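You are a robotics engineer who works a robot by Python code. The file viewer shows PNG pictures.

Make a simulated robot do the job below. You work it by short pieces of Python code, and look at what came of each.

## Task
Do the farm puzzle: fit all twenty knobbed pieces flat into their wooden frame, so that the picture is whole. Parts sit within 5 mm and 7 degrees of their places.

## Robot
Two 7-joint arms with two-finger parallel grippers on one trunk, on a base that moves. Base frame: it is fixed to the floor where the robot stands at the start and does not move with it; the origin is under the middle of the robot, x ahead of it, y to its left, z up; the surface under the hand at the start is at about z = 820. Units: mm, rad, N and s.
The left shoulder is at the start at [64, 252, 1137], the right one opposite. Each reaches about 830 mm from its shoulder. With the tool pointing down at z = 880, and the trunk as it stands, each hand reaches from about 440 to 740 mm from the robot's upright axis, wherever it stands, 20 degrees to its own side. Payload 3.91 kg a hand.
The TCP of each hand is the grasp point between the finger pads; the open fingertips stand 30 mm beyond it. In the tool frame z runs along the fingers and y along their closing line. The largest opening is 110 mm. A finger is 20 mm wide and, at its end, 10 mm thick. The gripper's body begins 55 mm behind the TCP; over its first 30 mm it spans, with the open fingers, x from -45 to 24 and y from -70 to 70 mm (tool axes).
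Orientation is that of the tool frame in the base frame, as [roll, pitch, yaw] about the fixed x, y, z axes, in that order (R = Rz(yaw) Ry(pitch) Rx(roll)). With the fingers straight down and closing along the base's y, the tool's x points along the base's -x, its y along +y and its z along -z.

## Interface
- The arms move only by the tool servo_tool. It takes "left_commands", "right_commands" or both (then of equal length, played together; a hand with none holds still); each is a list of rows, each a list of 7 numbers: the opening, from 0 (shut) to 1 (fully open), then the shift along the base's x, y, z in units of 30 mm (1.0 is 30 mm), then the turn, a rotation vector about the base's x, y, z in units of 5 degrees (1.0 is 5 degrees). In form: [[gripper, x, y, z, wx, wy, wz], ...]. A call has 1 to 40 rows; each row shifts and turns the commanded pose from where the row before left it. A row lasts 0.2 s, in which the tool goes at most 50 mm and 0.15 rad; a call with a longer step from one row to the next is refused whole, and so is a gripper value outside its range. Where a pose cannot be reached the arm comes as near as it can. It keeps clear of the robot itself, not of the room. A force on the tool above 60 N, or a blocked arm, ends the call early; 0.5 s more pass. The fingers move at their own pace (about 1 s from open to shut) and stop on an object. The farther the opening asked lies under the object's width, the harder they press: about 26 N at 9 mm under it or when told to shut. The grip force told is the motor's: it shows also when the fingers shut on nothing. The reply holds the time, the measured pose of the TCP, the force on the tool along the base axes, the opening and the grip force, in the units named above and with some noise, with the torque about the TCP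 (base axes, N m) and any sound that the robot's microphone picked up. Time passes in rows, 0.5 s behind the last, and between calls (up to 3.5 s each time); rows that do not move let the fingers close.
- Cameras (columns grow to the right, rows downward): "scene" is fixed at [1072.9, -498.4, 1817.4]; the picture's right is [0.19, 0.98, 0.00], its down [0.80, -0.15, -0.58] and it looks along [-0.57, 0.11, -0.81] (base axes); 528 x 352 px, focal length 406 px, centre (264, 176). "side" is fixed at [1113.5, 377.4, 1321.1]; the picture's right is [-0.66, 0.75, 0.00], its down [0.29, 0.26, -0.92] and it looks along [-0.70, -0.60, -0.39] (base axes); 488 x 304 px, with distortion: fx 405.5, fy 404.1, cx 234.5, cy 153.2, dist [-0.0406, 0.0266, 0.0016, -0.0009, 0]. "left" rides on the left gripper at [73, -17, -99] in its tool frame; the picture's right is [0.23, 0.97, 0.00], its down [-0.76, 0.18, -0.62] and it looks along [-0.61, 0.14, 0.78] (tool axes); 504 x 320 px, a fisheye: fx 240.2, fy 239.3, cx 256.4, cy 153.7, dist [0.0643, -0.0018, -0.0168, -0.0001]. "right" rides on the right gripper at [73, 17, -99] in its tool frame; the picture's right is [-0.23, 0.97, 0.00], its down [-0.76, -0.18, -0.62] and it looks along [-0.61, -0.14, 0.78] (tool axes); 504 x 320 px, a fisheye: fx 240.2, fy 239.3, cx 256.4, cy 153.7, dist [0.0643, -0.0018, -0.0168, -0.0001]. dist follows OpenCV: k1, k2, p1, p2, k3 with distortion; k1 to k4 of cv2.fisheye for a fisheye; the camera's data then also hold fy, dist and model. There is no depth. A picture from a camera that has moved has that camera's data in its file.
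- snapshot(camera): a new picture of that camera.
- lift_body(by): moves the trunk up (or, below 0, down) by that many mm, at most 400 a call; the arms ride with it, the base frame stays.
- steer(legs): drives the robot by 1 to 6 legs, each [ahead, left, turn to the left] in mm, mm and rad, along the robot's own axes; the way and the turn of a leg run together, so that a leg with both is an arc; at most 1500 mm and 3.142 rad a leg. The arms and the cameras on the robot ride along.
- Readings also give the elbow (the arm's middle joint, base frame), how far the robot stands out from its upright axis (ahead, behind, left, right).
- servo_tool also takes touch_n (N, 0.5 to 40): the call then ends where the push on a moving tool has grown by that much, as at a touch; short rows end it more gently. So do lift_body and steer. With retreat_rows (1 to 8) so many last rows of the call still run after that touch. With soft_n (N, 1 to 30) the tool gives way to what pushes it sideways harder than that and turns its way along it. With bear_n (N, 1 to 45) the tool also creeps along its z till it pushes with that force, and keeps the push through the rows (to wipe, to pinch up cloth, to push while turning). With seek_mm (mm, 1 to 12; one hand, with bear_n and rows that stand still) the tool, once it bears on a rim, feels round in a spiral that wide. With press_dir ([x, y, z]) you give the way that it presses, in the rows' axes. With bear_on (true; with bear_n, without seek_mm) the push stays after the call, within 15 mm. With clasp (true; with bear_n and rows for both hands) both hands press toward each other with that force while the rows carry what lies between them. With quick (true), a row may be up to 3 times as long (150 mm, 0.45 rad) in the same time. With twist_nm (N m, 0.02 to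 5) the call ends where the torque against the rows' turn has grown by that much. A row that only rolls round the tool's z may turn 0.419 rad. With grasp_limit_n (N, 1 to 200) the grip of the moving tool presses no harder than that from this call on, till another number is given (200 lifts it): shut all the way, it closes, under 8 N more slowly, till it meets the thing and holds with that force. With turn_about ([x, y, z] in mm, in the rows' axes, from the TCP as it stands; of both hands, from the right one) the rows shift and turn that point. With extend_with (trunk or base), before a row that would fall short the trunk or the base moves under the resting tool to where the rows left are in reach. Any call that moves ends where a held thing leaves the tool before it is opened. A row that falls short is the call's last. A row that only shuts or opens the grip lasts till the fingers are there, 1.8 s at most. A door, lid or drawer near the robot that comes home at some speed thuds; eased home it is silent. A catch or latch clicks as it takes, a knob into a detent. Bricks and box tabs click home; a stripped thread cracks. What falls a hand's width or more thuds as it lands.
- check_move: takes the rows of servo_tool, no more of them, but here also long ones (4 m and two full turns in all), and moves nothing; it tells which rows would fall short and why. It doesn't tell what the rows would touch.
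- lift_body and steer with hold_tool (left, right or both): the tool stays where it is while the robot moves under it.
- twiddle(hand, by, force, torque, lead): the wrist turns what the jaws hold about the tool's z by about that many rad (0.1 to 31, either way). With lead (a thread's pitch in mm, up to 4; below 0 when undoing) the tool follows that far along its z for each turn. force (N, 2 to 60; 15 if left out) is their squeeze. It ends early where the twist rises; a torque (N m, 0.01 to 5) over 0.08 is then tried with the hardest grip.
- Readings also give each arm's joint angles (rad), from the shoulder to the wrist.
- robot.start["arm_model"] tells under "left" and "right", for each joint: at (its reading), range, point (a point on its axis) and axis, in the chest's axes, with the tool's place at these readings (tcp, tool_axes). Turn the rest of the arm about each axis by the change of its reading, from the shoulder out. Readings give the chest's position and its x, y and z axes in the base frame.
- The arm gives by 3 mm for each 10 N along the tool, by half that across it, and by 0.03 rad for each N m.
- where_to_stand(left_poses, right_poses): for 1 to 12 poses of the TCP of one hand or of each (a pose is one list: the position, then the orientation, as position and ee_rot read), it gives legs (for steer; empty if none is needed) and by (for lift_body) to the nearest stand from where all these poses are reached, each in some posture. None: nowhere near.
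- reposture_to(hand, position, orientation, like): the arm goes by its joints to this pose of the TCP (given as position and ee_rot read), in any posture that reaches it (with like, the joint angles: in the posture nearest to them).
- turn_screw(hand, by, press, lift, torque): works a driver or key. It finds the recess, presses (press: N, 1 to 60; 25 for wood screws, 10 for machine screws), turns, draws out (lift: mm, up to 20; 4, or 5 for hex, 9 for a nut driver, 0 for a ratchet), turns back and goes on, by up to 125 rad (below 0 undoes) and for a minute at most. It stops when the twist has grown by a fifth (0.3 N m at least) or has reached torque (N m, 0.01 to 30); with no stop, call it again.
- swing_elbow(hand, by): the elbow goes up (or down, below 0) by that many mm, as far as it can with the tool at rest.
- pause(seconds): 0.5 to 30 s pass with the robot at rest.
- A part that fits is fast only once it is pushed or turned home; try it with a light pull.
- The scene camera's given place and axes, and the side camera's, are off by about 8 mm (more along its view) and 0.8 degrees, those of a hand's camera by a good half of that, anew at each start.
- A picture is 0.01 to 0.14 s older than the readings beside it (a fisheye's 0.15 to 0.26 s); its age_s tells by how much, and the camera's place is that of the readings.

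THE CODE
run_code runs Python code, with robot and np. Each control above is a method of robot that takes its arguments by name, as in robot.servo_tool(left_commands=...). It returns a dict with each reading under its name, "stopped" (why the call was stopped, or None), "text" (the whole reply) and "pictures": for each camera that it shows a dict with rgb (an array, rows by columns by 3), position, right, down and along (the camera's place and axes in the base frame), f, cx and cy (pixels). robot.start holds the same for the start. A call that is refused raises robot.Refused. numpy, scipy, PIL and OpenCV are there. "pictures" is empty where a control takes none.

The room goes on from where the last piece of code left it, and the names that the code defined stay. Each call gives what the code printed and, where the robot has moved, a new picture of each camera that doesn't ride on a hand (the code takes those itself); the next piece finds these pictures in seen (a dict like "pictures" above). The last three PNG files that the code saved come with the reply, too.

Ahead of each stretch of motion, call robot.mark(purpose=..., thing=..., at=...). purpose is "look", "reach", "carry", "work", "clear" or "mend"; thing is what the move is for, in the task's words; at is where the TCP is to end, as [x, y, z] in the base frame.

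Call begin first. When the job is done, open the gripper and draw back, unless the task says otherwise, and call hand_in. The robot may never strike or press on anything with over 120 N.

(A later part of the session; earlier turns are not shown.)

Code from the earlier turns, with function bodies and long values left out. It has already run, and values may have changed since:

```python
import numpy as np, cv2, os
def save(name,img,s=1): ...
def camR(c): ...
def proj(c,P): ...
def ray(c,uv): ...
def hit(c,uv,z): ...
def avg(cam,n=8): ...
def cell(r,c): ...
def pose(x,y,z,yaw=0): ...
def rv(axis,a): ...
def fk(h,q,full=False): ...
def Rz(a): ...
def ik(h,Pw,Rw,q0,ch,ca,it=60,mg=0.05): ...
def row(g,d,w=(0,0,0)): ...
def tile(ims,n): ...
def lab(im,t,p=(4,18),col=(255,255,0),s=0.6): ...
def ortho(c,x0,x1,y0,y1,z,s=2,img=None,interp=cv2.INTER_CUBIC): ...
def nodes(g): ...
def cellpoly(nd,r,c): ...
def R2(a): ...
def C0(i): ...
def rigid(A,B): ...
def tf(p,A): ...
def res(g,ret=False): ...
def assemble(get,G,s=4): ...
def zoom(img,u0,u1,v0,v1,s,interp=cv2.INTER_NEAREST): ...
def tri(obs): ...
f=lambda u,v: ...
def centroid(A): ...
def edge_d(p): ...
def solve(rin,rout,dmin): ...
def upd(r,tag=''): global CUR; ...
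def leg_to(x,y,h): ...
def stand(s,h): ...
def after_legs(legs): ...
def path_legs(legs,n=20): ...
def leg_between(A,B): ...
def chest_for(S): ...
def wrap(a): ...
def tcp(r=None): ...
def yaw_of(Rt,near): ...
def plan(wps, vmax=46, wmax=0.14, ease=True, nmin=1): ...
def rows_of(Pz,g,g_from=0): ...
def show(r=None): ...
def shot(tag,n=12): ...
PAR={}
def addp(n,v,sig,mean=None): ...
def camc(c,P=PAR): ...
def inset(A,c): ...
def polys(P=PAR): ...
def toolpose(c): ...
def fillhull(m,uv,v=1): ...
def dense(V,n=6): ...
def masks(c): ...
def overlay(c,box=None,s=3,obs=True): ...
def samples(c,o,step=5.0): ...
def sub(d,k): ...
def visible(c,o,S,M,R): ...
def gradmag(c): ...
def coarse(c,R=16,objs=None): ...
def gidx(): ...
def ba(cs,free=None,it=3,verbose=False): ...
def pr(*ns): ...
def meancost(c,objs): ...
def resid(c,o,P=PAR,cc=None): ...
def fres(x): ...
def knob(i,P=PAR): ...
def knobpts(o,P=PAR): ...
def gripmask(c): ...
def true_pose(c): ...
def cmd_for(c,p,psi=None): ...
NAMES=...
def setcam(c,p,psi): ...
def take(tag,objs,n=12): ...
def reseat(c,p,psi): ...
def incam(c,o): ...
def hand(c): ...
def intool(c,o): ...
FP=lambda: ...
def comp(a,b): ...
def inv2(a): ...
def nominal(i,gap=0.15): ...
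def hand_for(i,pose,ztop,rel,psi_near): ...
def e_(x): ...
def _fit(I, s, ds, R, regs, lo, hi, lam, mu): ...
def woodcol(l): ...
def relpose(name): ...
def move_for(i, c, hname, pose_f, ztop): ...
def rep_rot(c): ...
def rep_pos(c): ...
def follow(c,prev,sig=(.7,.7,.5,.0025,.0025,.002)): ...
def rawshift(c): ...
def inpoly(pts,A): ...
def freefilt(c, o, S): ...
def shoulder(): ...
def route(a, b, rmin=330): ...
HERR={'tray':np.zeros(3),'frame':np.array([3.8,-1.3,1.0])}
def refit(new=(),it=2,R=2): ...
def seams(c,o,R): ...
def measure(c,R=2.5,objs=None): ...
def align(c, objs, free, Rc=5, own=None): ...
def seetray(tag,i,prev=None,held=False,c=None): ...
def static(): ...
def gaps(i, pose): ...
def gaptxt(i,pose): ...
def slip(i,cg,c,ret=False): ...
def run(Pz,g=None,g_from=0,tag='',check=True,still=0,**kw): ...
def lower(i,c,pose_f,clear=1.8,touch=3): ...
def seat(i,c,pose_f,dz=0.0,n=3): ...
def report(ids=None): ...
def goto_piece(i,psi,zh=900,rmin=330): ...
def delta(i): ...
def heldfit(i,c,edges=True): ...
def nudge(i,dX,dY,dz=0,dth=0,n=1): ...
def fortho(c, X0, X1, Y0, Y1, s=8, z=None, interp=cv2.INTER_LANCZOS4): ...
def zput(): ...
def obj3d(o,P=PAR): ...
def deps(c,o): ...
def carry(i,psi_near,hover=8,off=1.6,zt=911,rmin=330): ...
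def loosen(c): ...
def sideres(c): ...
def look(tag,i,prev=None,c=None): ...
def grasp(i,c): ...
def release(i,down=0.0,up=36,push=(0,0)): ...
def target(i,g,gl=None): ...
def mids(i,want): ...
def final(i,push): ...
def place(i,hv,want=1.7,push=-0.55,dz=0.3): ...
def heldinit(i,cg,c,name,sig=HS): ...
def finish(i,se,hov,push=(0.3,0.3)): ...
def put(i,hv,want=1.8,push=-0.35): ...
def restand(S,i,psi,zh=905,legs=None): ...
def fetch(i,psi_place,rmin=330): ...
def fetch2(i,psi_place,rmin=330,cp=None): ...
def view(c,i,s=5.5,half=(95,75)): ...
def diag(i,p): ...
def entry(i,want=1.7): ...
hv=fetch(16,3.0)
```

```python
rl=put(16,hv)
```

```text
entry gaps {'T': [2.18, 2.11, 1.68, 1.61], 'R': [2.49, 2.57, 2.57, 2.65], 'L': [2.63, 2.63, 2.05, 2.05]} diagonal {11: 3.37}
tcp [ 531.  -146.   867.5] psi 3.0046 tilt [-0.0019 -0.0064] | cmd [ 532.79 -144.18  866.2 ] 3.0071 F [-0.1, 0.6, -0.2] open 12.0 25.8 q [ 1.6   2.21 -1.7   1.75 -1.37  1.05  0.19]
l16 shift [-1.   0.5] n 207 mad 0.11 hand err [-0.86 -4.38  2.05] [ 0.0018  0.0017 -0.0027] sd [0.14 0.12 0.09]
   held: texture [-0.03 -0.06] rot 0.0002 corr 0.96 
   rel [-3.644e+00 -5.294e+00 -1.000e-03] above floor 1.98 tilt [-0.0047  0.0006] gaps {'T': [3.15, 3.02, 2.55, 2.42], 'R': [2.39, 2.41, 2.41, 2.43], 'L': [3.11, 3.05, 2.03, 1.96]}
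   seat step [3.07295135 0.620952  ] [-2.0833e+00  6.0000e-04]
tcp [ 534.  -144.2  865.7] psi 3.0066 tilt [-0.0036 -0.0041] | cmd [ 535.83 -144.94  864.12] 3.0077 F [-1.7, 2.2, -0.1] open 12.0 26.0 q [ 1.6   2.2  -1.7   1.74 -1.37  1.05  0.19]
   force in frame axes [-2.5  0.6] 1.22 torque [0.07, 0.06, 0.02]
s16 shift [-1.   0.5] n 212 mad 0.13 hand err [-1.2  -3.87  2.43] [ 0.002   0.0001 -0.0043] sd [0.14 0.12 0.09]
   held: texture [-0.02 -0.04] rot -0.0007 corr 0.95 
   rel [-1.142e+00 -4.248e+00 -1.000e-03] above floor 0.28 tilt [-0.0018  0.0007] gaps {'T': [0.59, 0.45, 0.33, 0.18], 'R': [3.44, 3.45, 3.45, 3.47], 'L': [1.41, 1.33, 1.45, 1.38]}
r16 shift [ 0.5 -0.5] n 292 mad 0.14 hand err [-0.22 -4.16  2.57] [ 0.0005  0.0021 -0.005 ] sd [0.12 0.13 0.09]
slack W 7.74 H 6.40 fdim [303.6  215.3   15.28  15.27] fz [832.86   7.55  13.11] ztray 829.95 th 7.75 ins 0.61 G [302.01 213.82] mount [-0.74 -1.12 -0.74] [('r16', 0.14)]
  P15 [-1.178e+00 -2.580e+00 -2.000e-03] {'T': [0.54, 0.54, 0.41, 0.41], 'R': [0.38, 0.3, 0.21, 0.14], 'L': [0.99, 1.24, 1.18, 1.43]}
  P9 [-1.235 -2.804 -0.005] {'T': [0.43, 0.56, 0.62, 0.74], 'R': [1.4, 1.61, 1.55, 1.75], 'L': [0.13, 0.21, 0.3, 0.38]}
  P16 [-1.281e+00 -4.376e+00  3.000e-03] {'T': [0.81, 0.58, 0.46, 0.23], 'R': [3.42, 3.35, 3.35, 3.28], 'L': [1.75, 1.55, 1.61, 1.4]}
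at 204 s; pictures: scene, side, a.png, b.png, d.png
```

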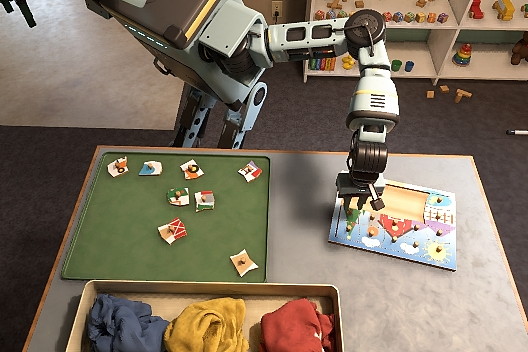

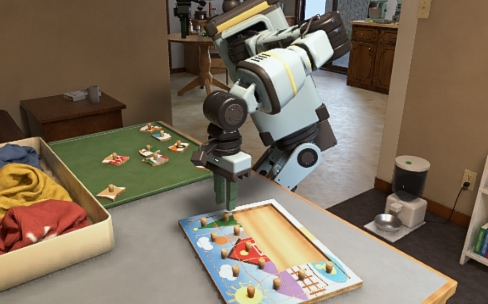

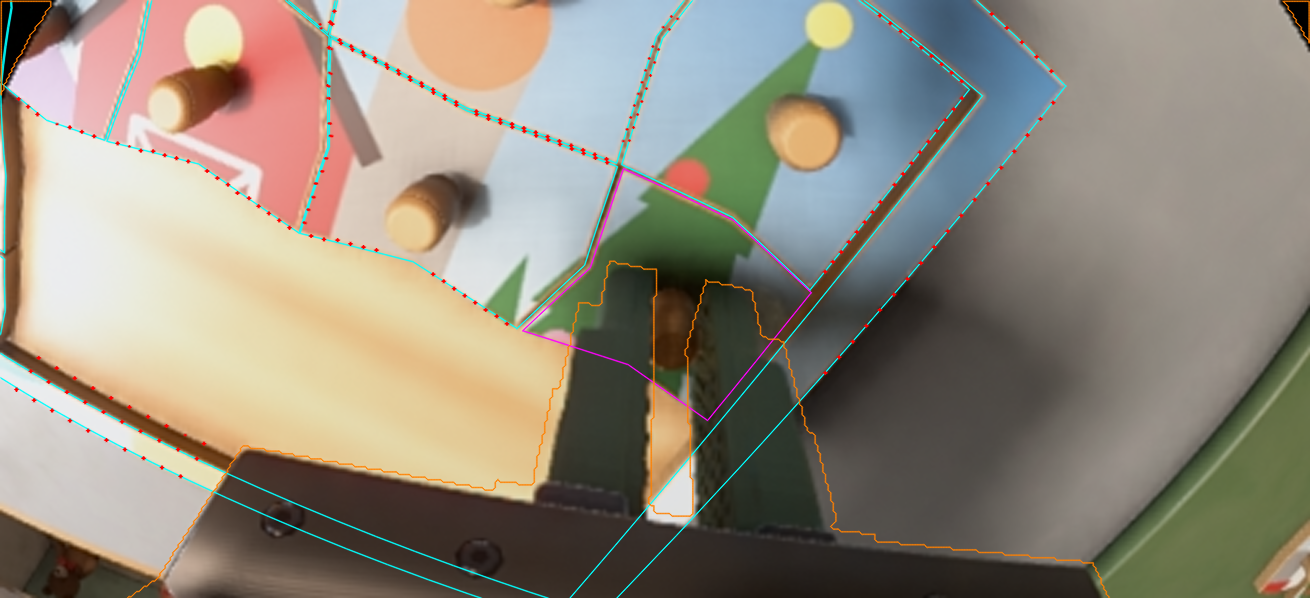

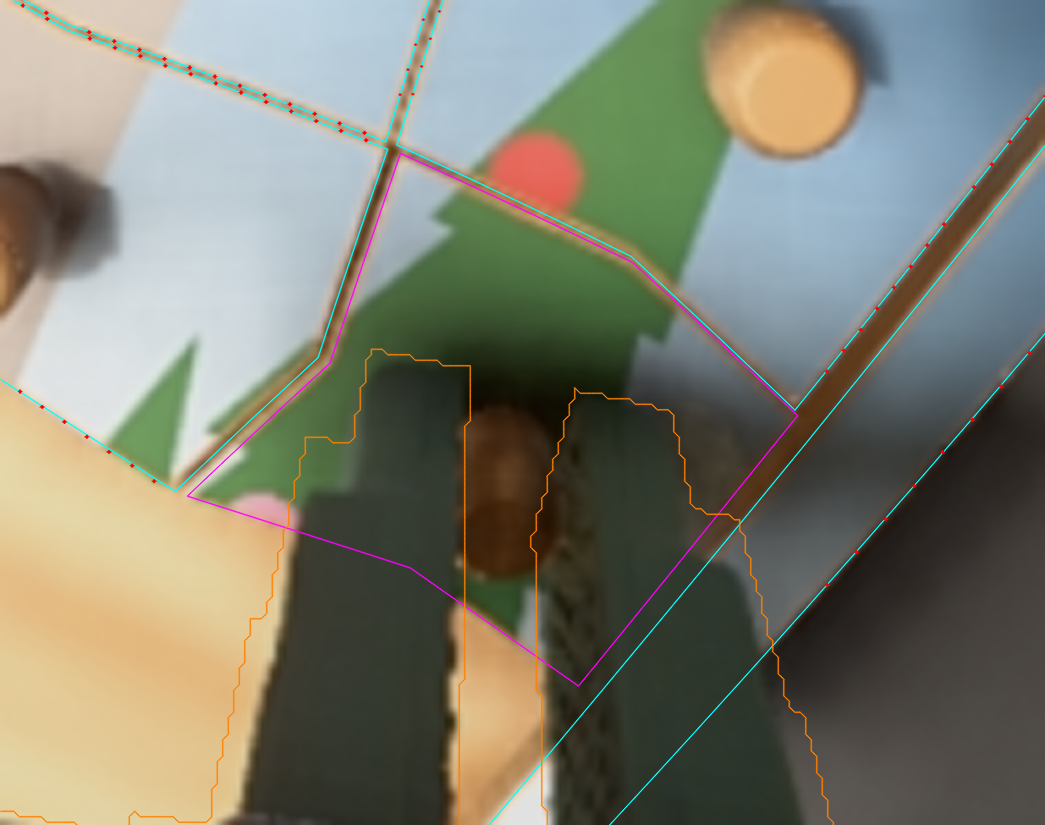

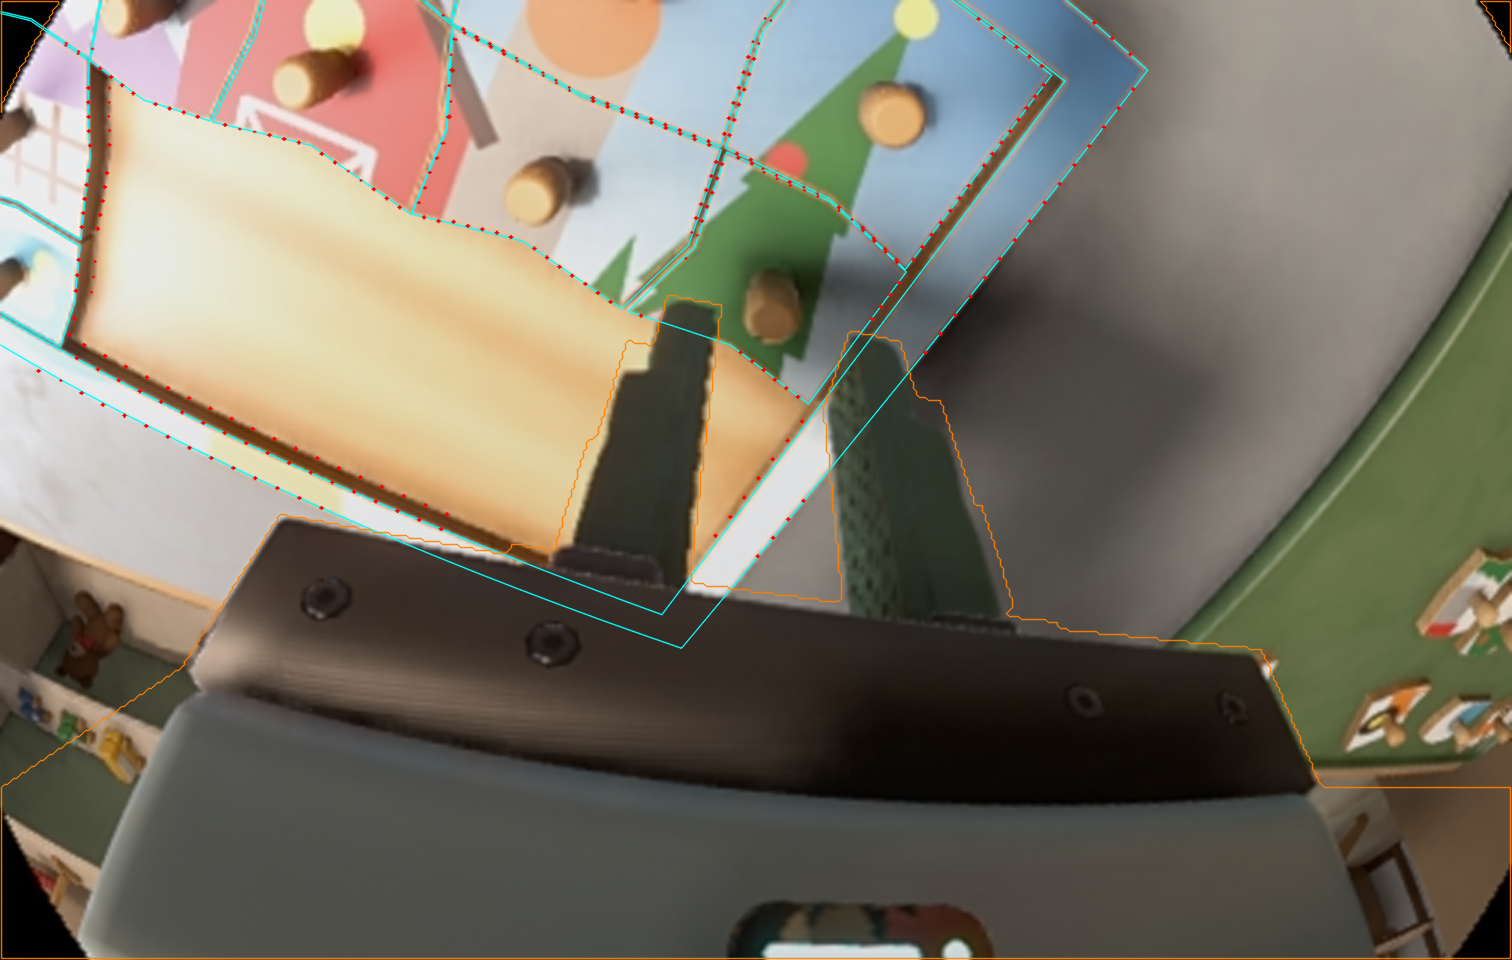

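```python
SCs=stand((95,-260),np.radians(-41)); print(SCs, edge_d(np.array(SCs)))
sh=np.array([95,-260])
for i in (4,12,8,7,1,19,0,2):
    k=tf(PAR['t%d'%i],knob(i)); kp=tf(comp(FP(),nominal(i,0.25)),knob(i)); print(i,NAMES[i],k.round(),kp.round(),round(np.linalg.norm(k-sh)),round(np.linalg.norm(kp-sh)))
HERR['tray']=np.array([2.0,0.5,0.3])
restand(SCs,4,1.62-delta(4),903)
```

```text
(np.float64(-118.62828843986526), np.float64(-408.19903636074605), np.float64(-0.7155849933176751)) 364.796941385423
4 fence and barn [ 335. -398.] [564.  36.] 277 555
12 barn door [ 497. -641.] [539. -14.] 554 508
8 silo foot [ 415. -546.] [516. -71.] 429 462
7 tree foot [ 386. -618.] [ 488. -123.] 461 416
1 pond [ 268. -695.] [517.  61.] 468 530
19 path [ 625. -464.] [491.   7.] 568 478
0 tractor front [ 245. -794.] [470. -47.] 554 431
2 tractor wheel [ 295. -575.] [443. -98.] 374 383
legs [[-99.68  40.42   0.14]] edge 305 arm first to [ 371.3 -560.9  903.     4.1]
None [-118.6, -408.1, -0.725] [-118.63 -408.2    -0.72]
tcp [ 331.9 -400.9  905.3] psi 4.1826 tilt [ 0.0007 -0.0039] | cmd [ 331.9 -400.9  903. ] 4.1826 F [0.1, -0.1, 0.5] open 31.6 0.1 q [ 1.48  1.3  -1.13  2.44 -1.75  1.61  2.87]
at 209 s; pictures: scene, side
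```

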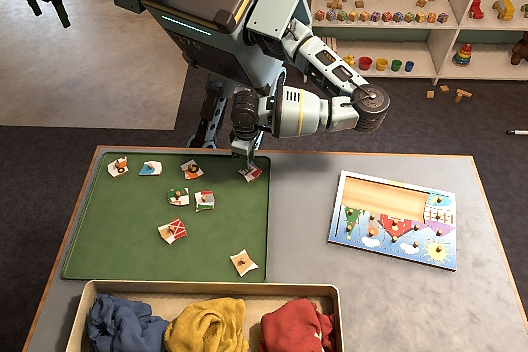

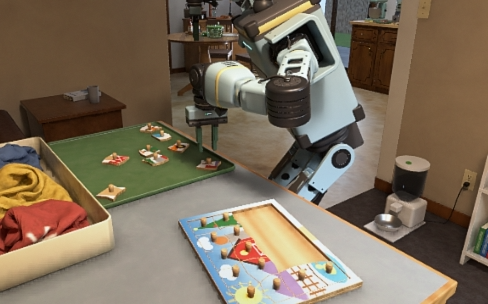

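```python
cp=seetray('pre4',4); save('c.png',overlay(cp))
```

```text
pre4 shift (np.float64(1.5), np.float64(-1.5)) n 81 mad 0.12 own n 44 mad 0.08 hand err [4.02 0.47 1.77] [-0.0006 -0.0033 -0.0035]
at 209 s; pictures: c.png
```

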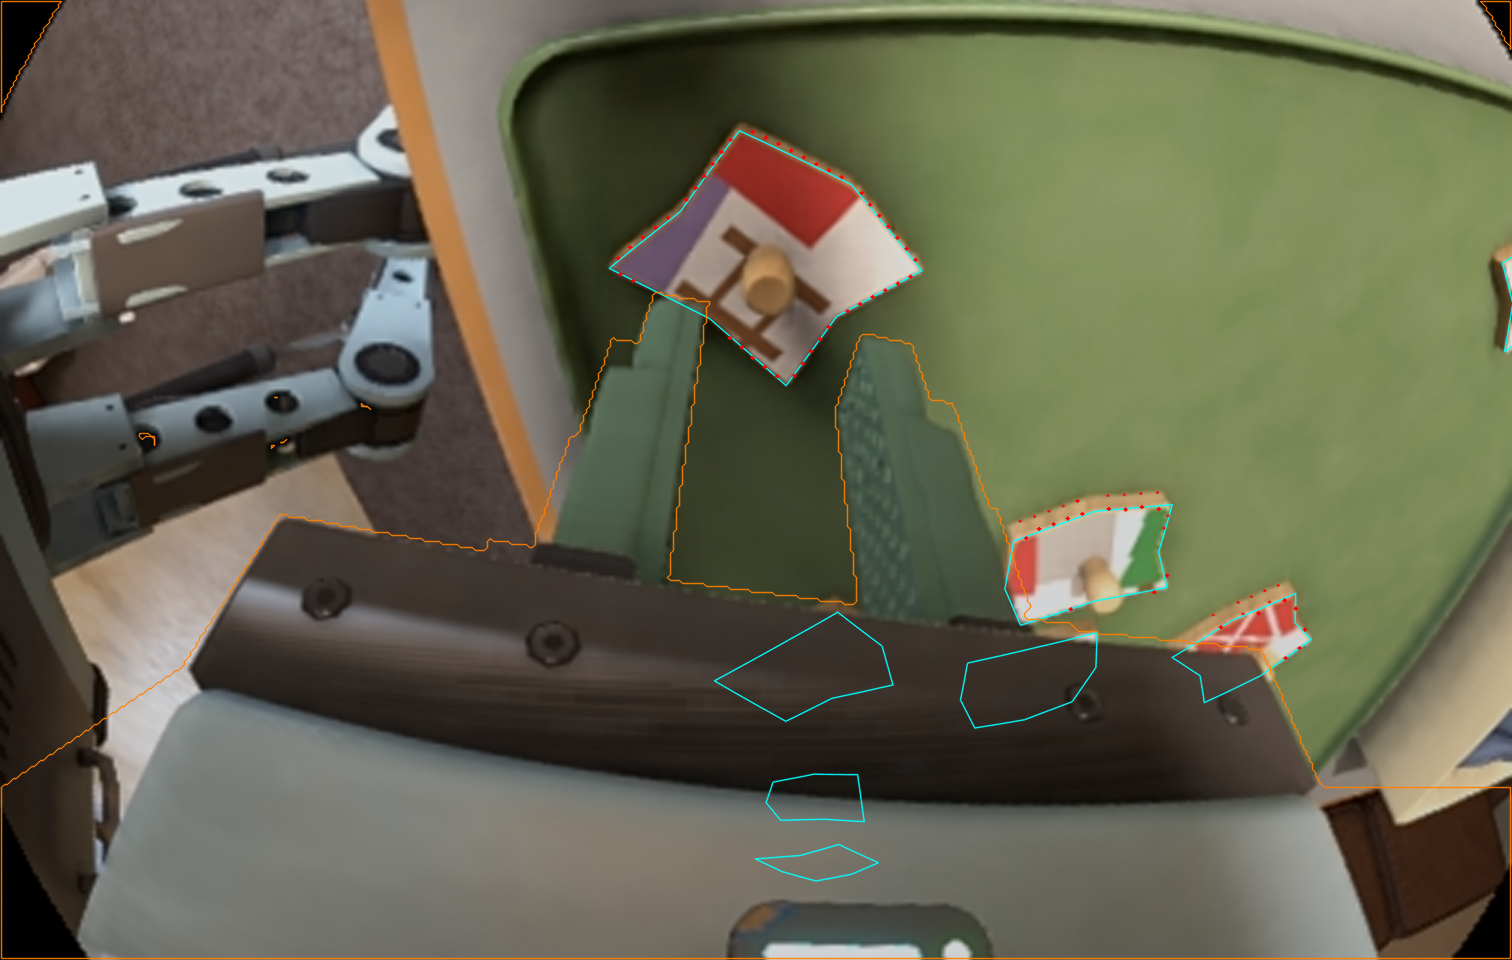

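```python
HERR['frame']=np.array([2.0,-4.5,2.5])
hv=fetch2(4,1.62,cp=cp)
```

```text
correction [ -1.01   2.97 -41.94]
tcp [ 330.7 -395.5  863.6] psi 4.1826 tilt [ 0.0017 -0.0022] | cmd [ 330.89 -397.93  861.06] 4.1826 F [0.0, -0.6, 0.8] open 11.6 25.9 q [ 1.38  1.3  -1.19  2.42 -1.88  1.52  2.86]
g4 shift (np.float64(-1.0), np.float64(1.5)) n 68 mad 0.12 own n 45 mad 0.10 hand err [4.59 1.21 1.27] [ 0.0019 -0.0051 -0.0041]
slack W 7.73 H 6.43 fdim [303.59 215.3   15.28  15.27] fz [832.86   7.54  13.11] ztray 829.99 th 7.74 ins 0.62 G [302.04 213.81] mount [-0.73 -1.12 -0.74] [('pre4', 0.12), ('g4', 0.13)]
moved [ 0.234  0.393 -0.001] knob off [-0.86 -0.57 -0.58]
   entry gaps {'T': [1.6, 1.74, 2.11, 2.25], 'L': [2.04, 2.08, 1.67, 1.72]} diagonal {18: 3.24, 17: 2.64, 15: 2.19}
26 rows to [558.17  37.83 878.68   1.61]
tcp [558.4  39.2 879.1] psi 1.6116 tilt [-0.0006 -0.001 ] | cmd [558.17  37.83 878.68] 1.6091 F [-0.7, -0.4, -0.3] open 11.6 26.4 q [ 1.51  1.87 -1.52  1.25 -1.27  1.2  -1.48]
h4 shift [-5. -1.] n 285 mad 0.13 hand err [-2.25 -4.82  2.38] [ 0.0003  0.0042 -0.0029] sd [0.11 0.14 0.11]
   held: texture [0.06 0.1 ] rot 0.0049 corr 0.91 (edges would give [-0.209 -0.251 -0.   ] n 37 mad 0.16)
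   rel [-7.205e+00 -4.617e+00  2.000e-03] above floor 15.02 tilt [0.0017 0.0042] gaps {'T': [5.24, 5.35, 6.29, 6.4], 'L': [4.2, 4.22, 2.71, 2.72]}
at 217 s; pictures: scene, side, c.png, a.png, b.png
```

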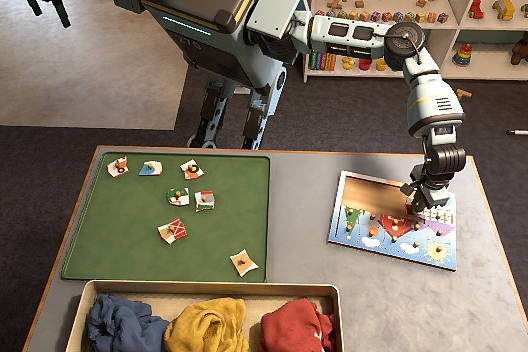

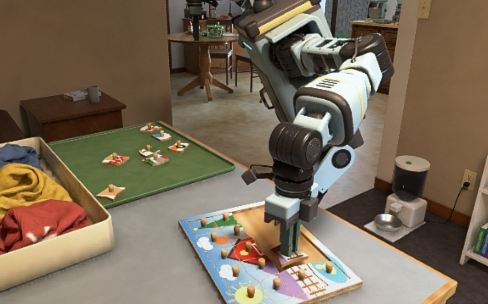

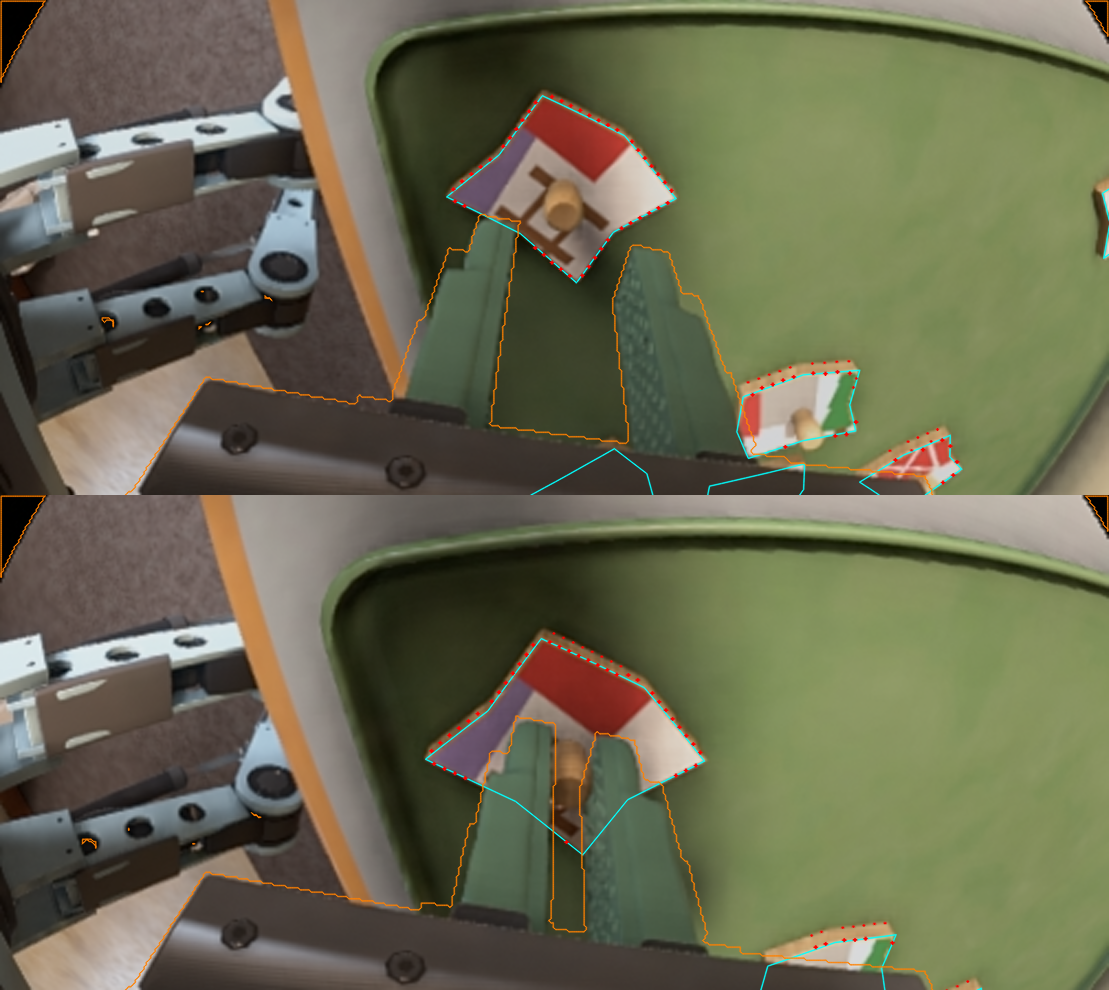

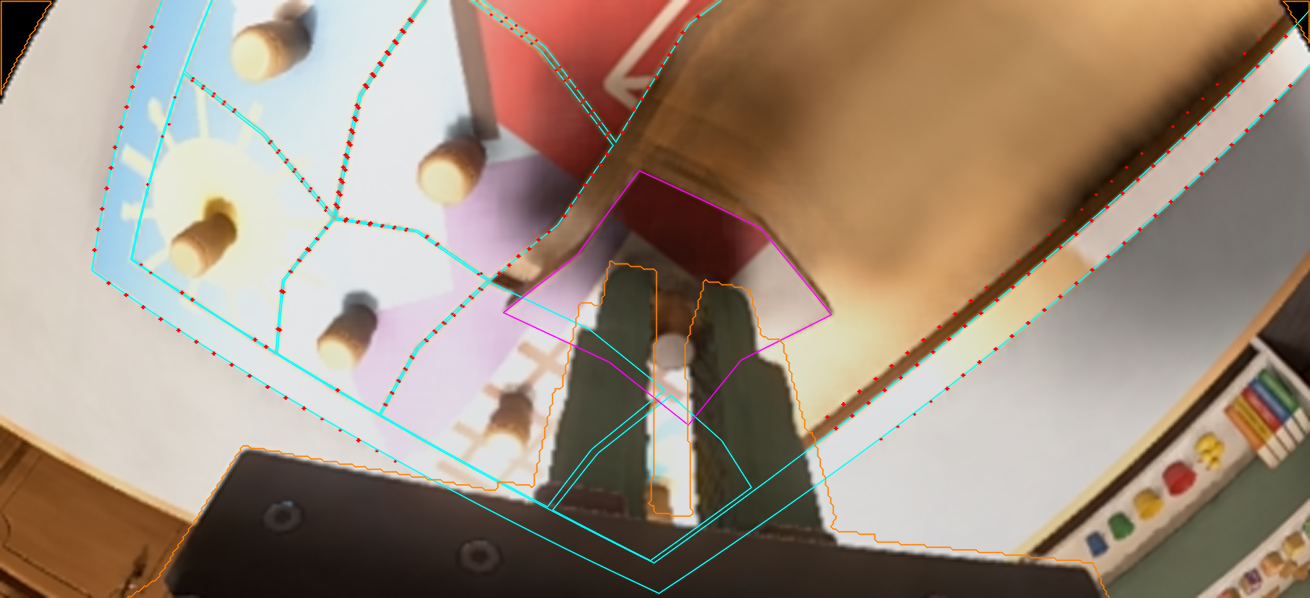

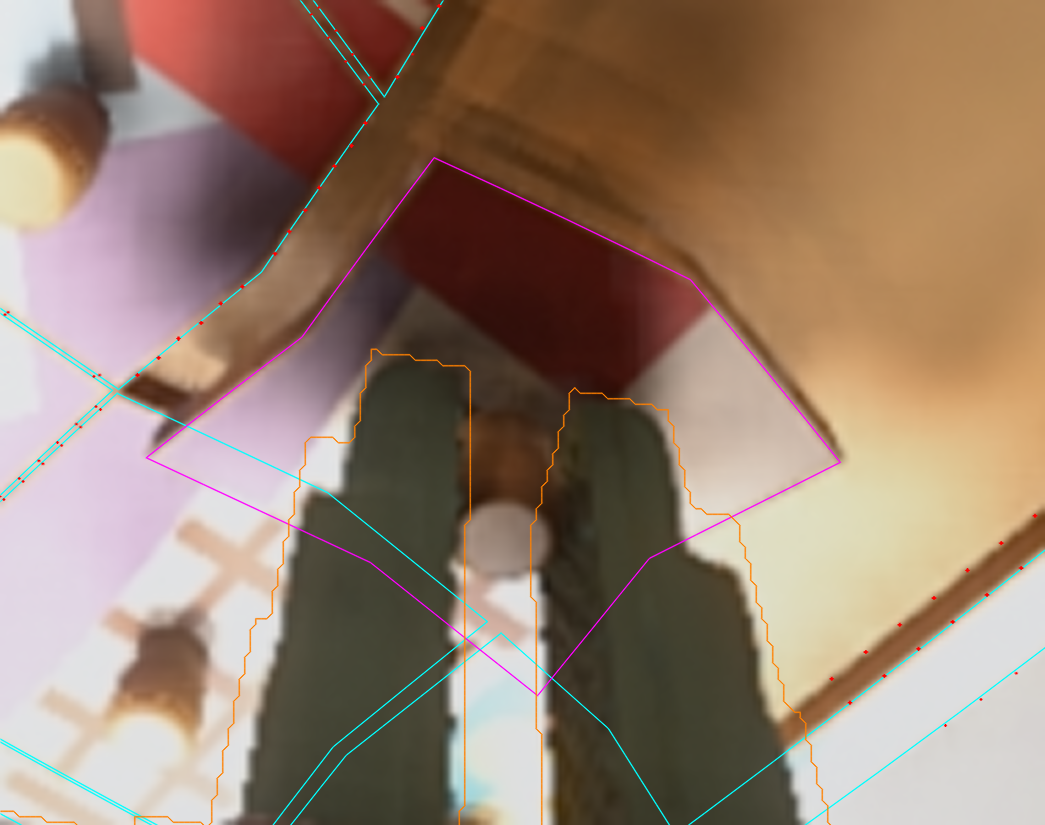

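```python
rl=put(4,hv)
```

```text
entry gaps {'T': [1.6, 1.74, 2.11, 2.25], 'L': [2.04, 2.08, 1.67, 1.72]} diagonal {18: 3.24, 17: 2.64, 15: 2.19}
tcp [561.7  38.2 867.6] psi 1.6116 tilt [-0.0006 -0.001 ] | cmd [562.58  37.66 865.86] 1.6080 F [0.2, 1.0, -0.3] open 11.6 26.0 q [ 1.5   1.84 -1.54  1.22 -1.25  1.17 -1.5 ]
l4 shift [-0.5  2. ] n 281 mad 0.13 hand err [-2.84 -4.4   3.33] [ 0.0026  0.0023 -0.0032] sd [0.1  0.13 0.09]
   held: texture [0.05 0.11] rot 0.0068 corr 0.92 
   rel [-3.859e+00 -2.700e+00  2.000e-03] above floor 3.16 tilt [0.0027 0.0036] gaps {'T': [2.36, 2.48, 2.82, 2.94], 'L': [1.97, 1.99, 1.38, 1.41]}
   seat step [3.10356829 2.07576847] [-3.2602e+00 -8.0000e-04]
tcp [565.1  38.  866.1] psi 1.6126 tilt [-0.0046 -0.0002] | cmd [566.28  38.2  862.6 ] 1.6072 F [-3.2, 0.6, 2.0] open 11.6 26.1 q [ 1.5   1.83 -1.54  1.19 -1.25  1.18 -1.51]
   force in frame axes [-1.1 -1. ] 2.71 torque [0.02, 0.08, 0.06]
s4 shift [-0.5  1. ] n 268 mad 0.14 hand err [-3.53 -4.82  3.77] [ 0.0016  0.0023 -0.0019] sd [0.09 0.13 0.1 ]
   held: texture [0.   0.14] rot 0.0097 corr 0.92 
   rel [-1.319 -1.324  0.003] above floor 0.33 tilt [0.0028 0.0055] gaps {'T': [0.2, 0.3, 0.19, 0.28], 'L': [0.39, 0.38, 0.45, 0.44]}
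r4 shift [1.5 1. ] n 311 mad 0.14 hand err [-2.22 -4.    2.75] [ 0.0018  0.0017 -0.0037] sd [0.14 0.18 0.1 ]
slack W 7.74 H 6.51 fdim [303.6  215.37  15.28  15.23] fz [832.89   7.54  13.4 ] ztray 829.98 th 7.74 ins 0.62 G [302.04 213.81] mount [-0.72 -1.11 -0.74] [('r4', 0.12)]
  P9 [-1.257 -2.845 -0.005] {'T': [0.43, 0.55, 0.61, 0.74], 'R': [1.41, 1.6, 1.54, 1.73], 'L': [0.13, 0.19, 0.29, 0.35]}
  P16 [-1.309e+00 -4.410e+00  3.000e-03] {'T': [0.81, 0.59, 0.46, 0.25], 'R': [3.38, 3.31, 3.31, 3.25], 'L': [1.73, 1.54, 1.6, 1.41]}
  P4 [-1.825 -1.796  0.003] {'T': [0.57, 0.67, 0.69, 0.78], 'L': [0.9, 0.89, 0.84, 0.83]}
at 221 s; pictures: scene, side, a.png, b.png, d.png
```

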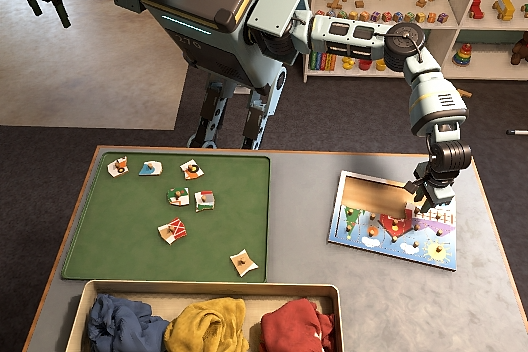

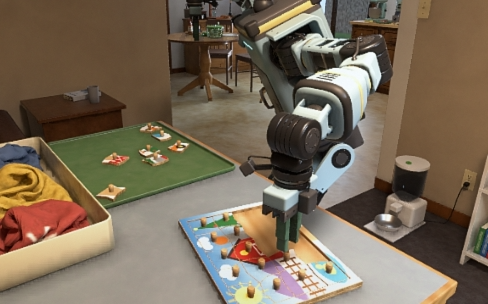

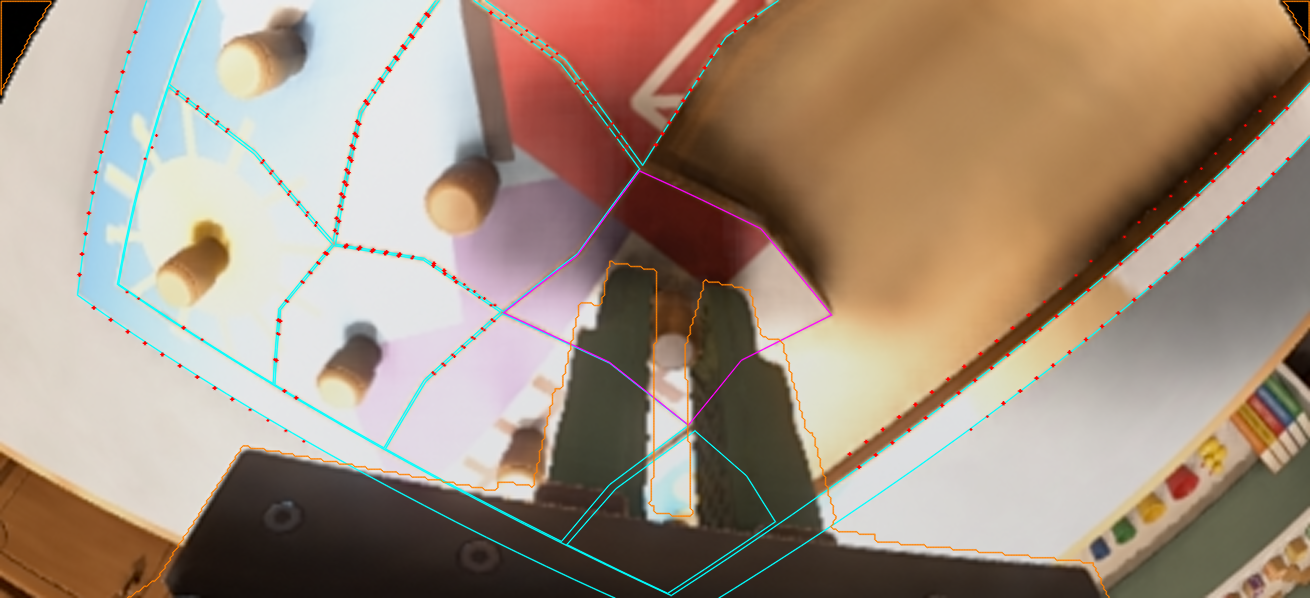

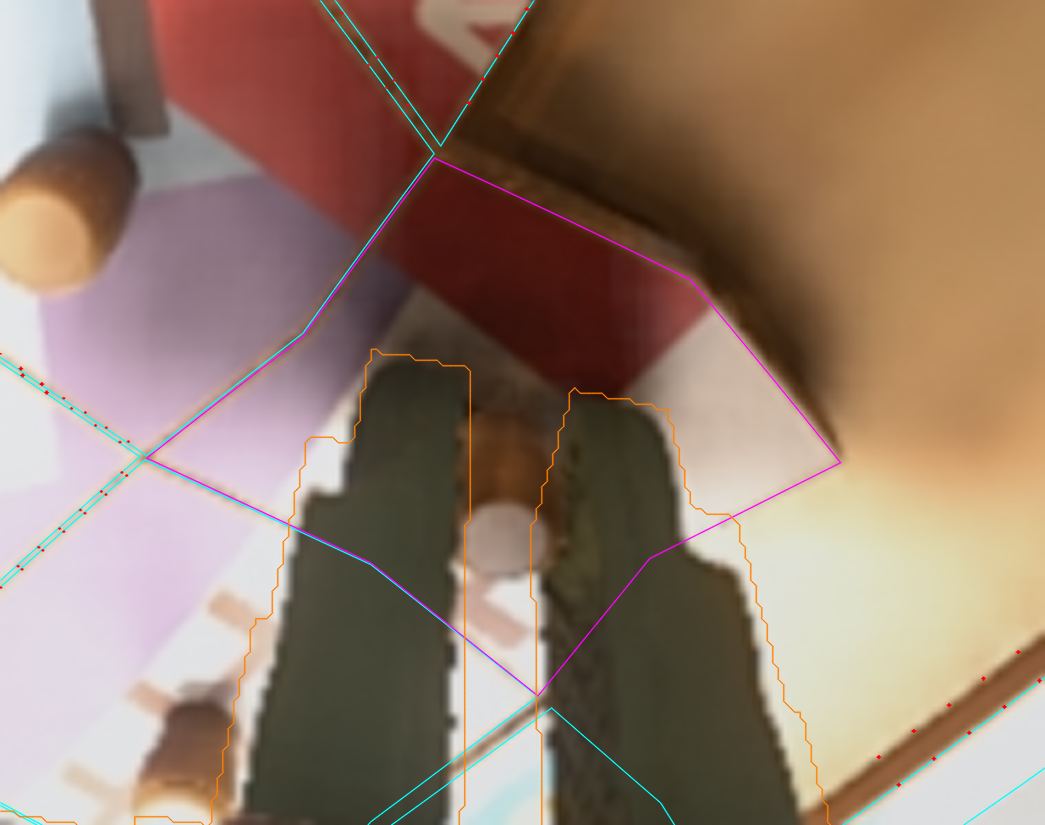

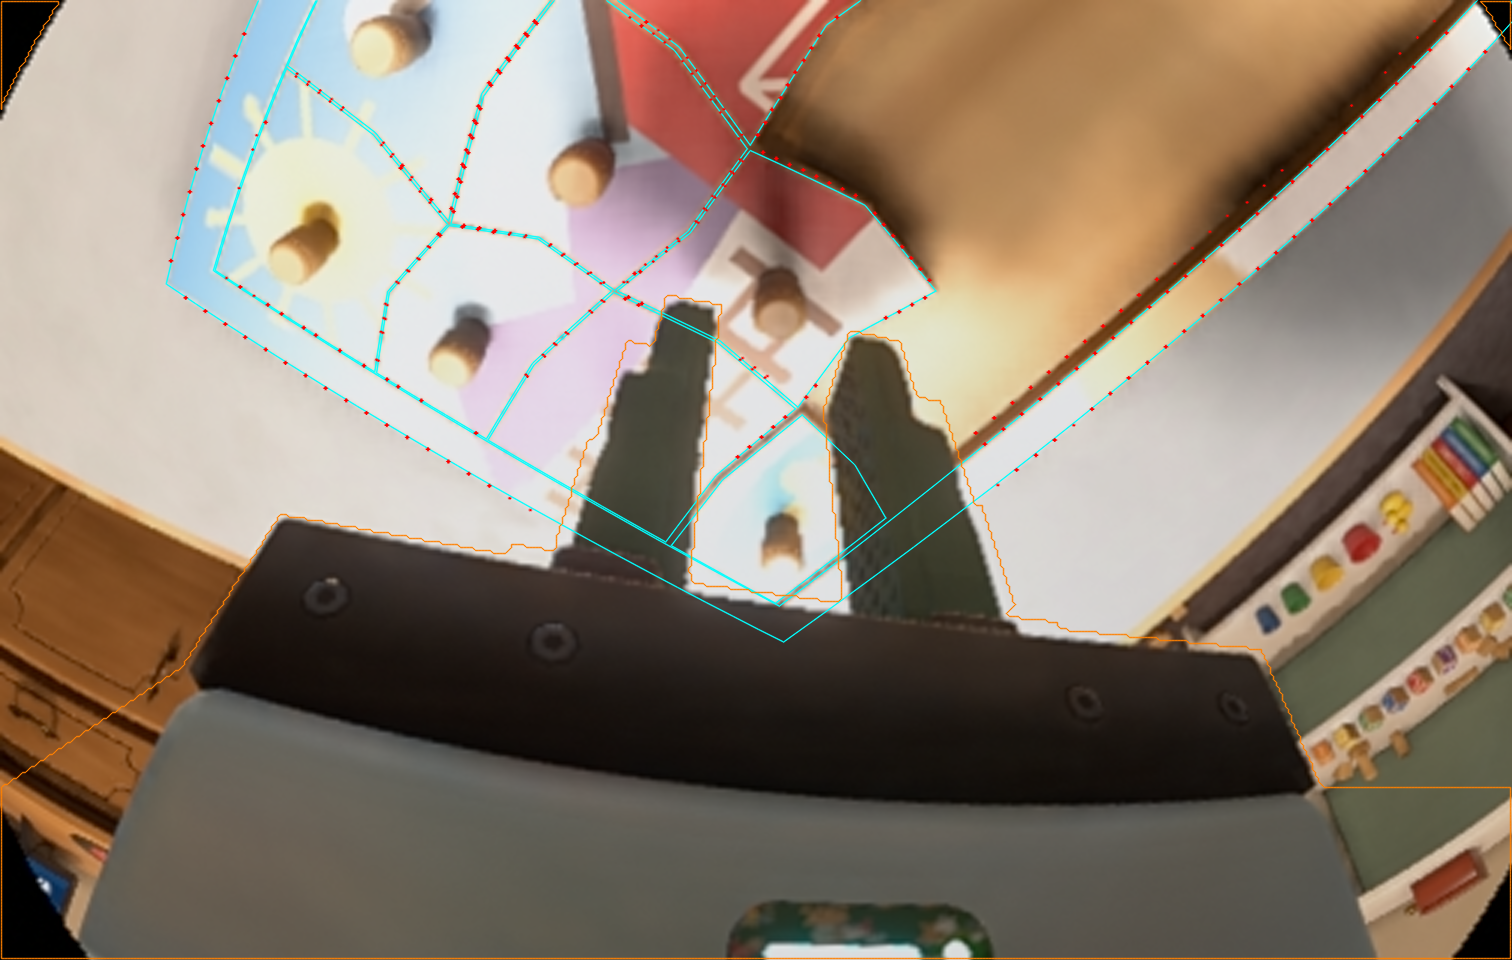

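```python
HERR['tray']=np.array([5.5,-1.5,2.0]); HERR['frame']=np.array([-1.5,-4.6,2.6])
hv=fetch(12,2.1)
```

```text
23 rows to [ 491.35 -639.33  898.      4.49]
tcp [ 489.  -639.2  899.5] psi 4.4886 tilt [0.003  0.0014] | cmd [ 491.35 -639.33  898.  ] 4.4898 F [0.5, 0.3, 0.1] open 31.5 0.1 q [ 1.71  0.53 -1.16  1.29 -1.91  1.72  2.74]
pre12 shift (np.float64(-3.0), np.float64(1.5)) n 172 mad 0.14 own n 42 mad 0.11 hand err [3.12 0.02 2.67] [-0.0017 -0.0035 -0.002 ]
correction [  2.47  -0.66 -37.82]
tcp [ 491.3 -638.5  863.4] psi 4.4866 tilt [-0.0004  0.0011] | cmd [ 493.82 -639.99  860.18] 4.4898 F [0.5, -0.2, 0.2] open 11.5 26.3 q [ 1.66  0.52 -1.18  1.25 -1.94  1.65  2.72]
g12 shift (np.float64(0.0), np.float64(2.0)) n 212 mad 0.15 own n 55 mad 0.17 hand err [3.31 1.48 2.12] [ 0.0055 -0.0018 -0.0034]
slack W 7.77 H 6.56 fdim [303.58 215.35  15.27  15.22] fz [832.9    7.54  13.41] ztray 829.97 th 7.73 ins 0.62 G [302.04 213.78] mount [-0.74 -1.11 -0.73] [('pre12', 0.13), ('g12', 0.14)]
moved [-0.399  0.027 -0.001] knob off [-1.77 -0.13 -0.61]
   entry gaps {'T': [2.11, 2.11, 1.68, 1.68], 'L': [2.01, 2.15, 1.62, 1.76]} diagonal {3: 2.95, 9: 1.86}
24 rows to [538.44 -13.48 878.55   2.1 ]
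tcp [537.6 -14.5 879.5] psi 2.1006 tilt [-0.0046  0.0008] | cmd [538.44 -13.48 878.55] 2.0985 F [-0.5, -0.4, 0.4] open 11.5 25.7 q [ 1.48  1.92 -1.47  1.49 -1.33  1.17 -0.8 ]
h12 shift [-0.5  0.5] n 388 mad 0.14 hand err [-1.68 -4.37  1.91] [ 0.0026  0.004  -0.0049] sd [0.08 0.12 0.05]
   held: texture [-0.14 -0.03] rot 0.0029 corr 0.94 (edges would give [ 0.145 -0.132 -0.001] n 51 mad 0.15)
   rel [-4.209e+00 -3.529e+00 -4.000e-03] above floor 14.45 tilt [0.0068 0.0086] gaps {'T': [3.05, 3.12, 2.74, 2.81], 'L': [1.85, 2.06, 1.14, 1.35]}
at 234 s; pictures: scene, side, c.png, a.png, b.png
```

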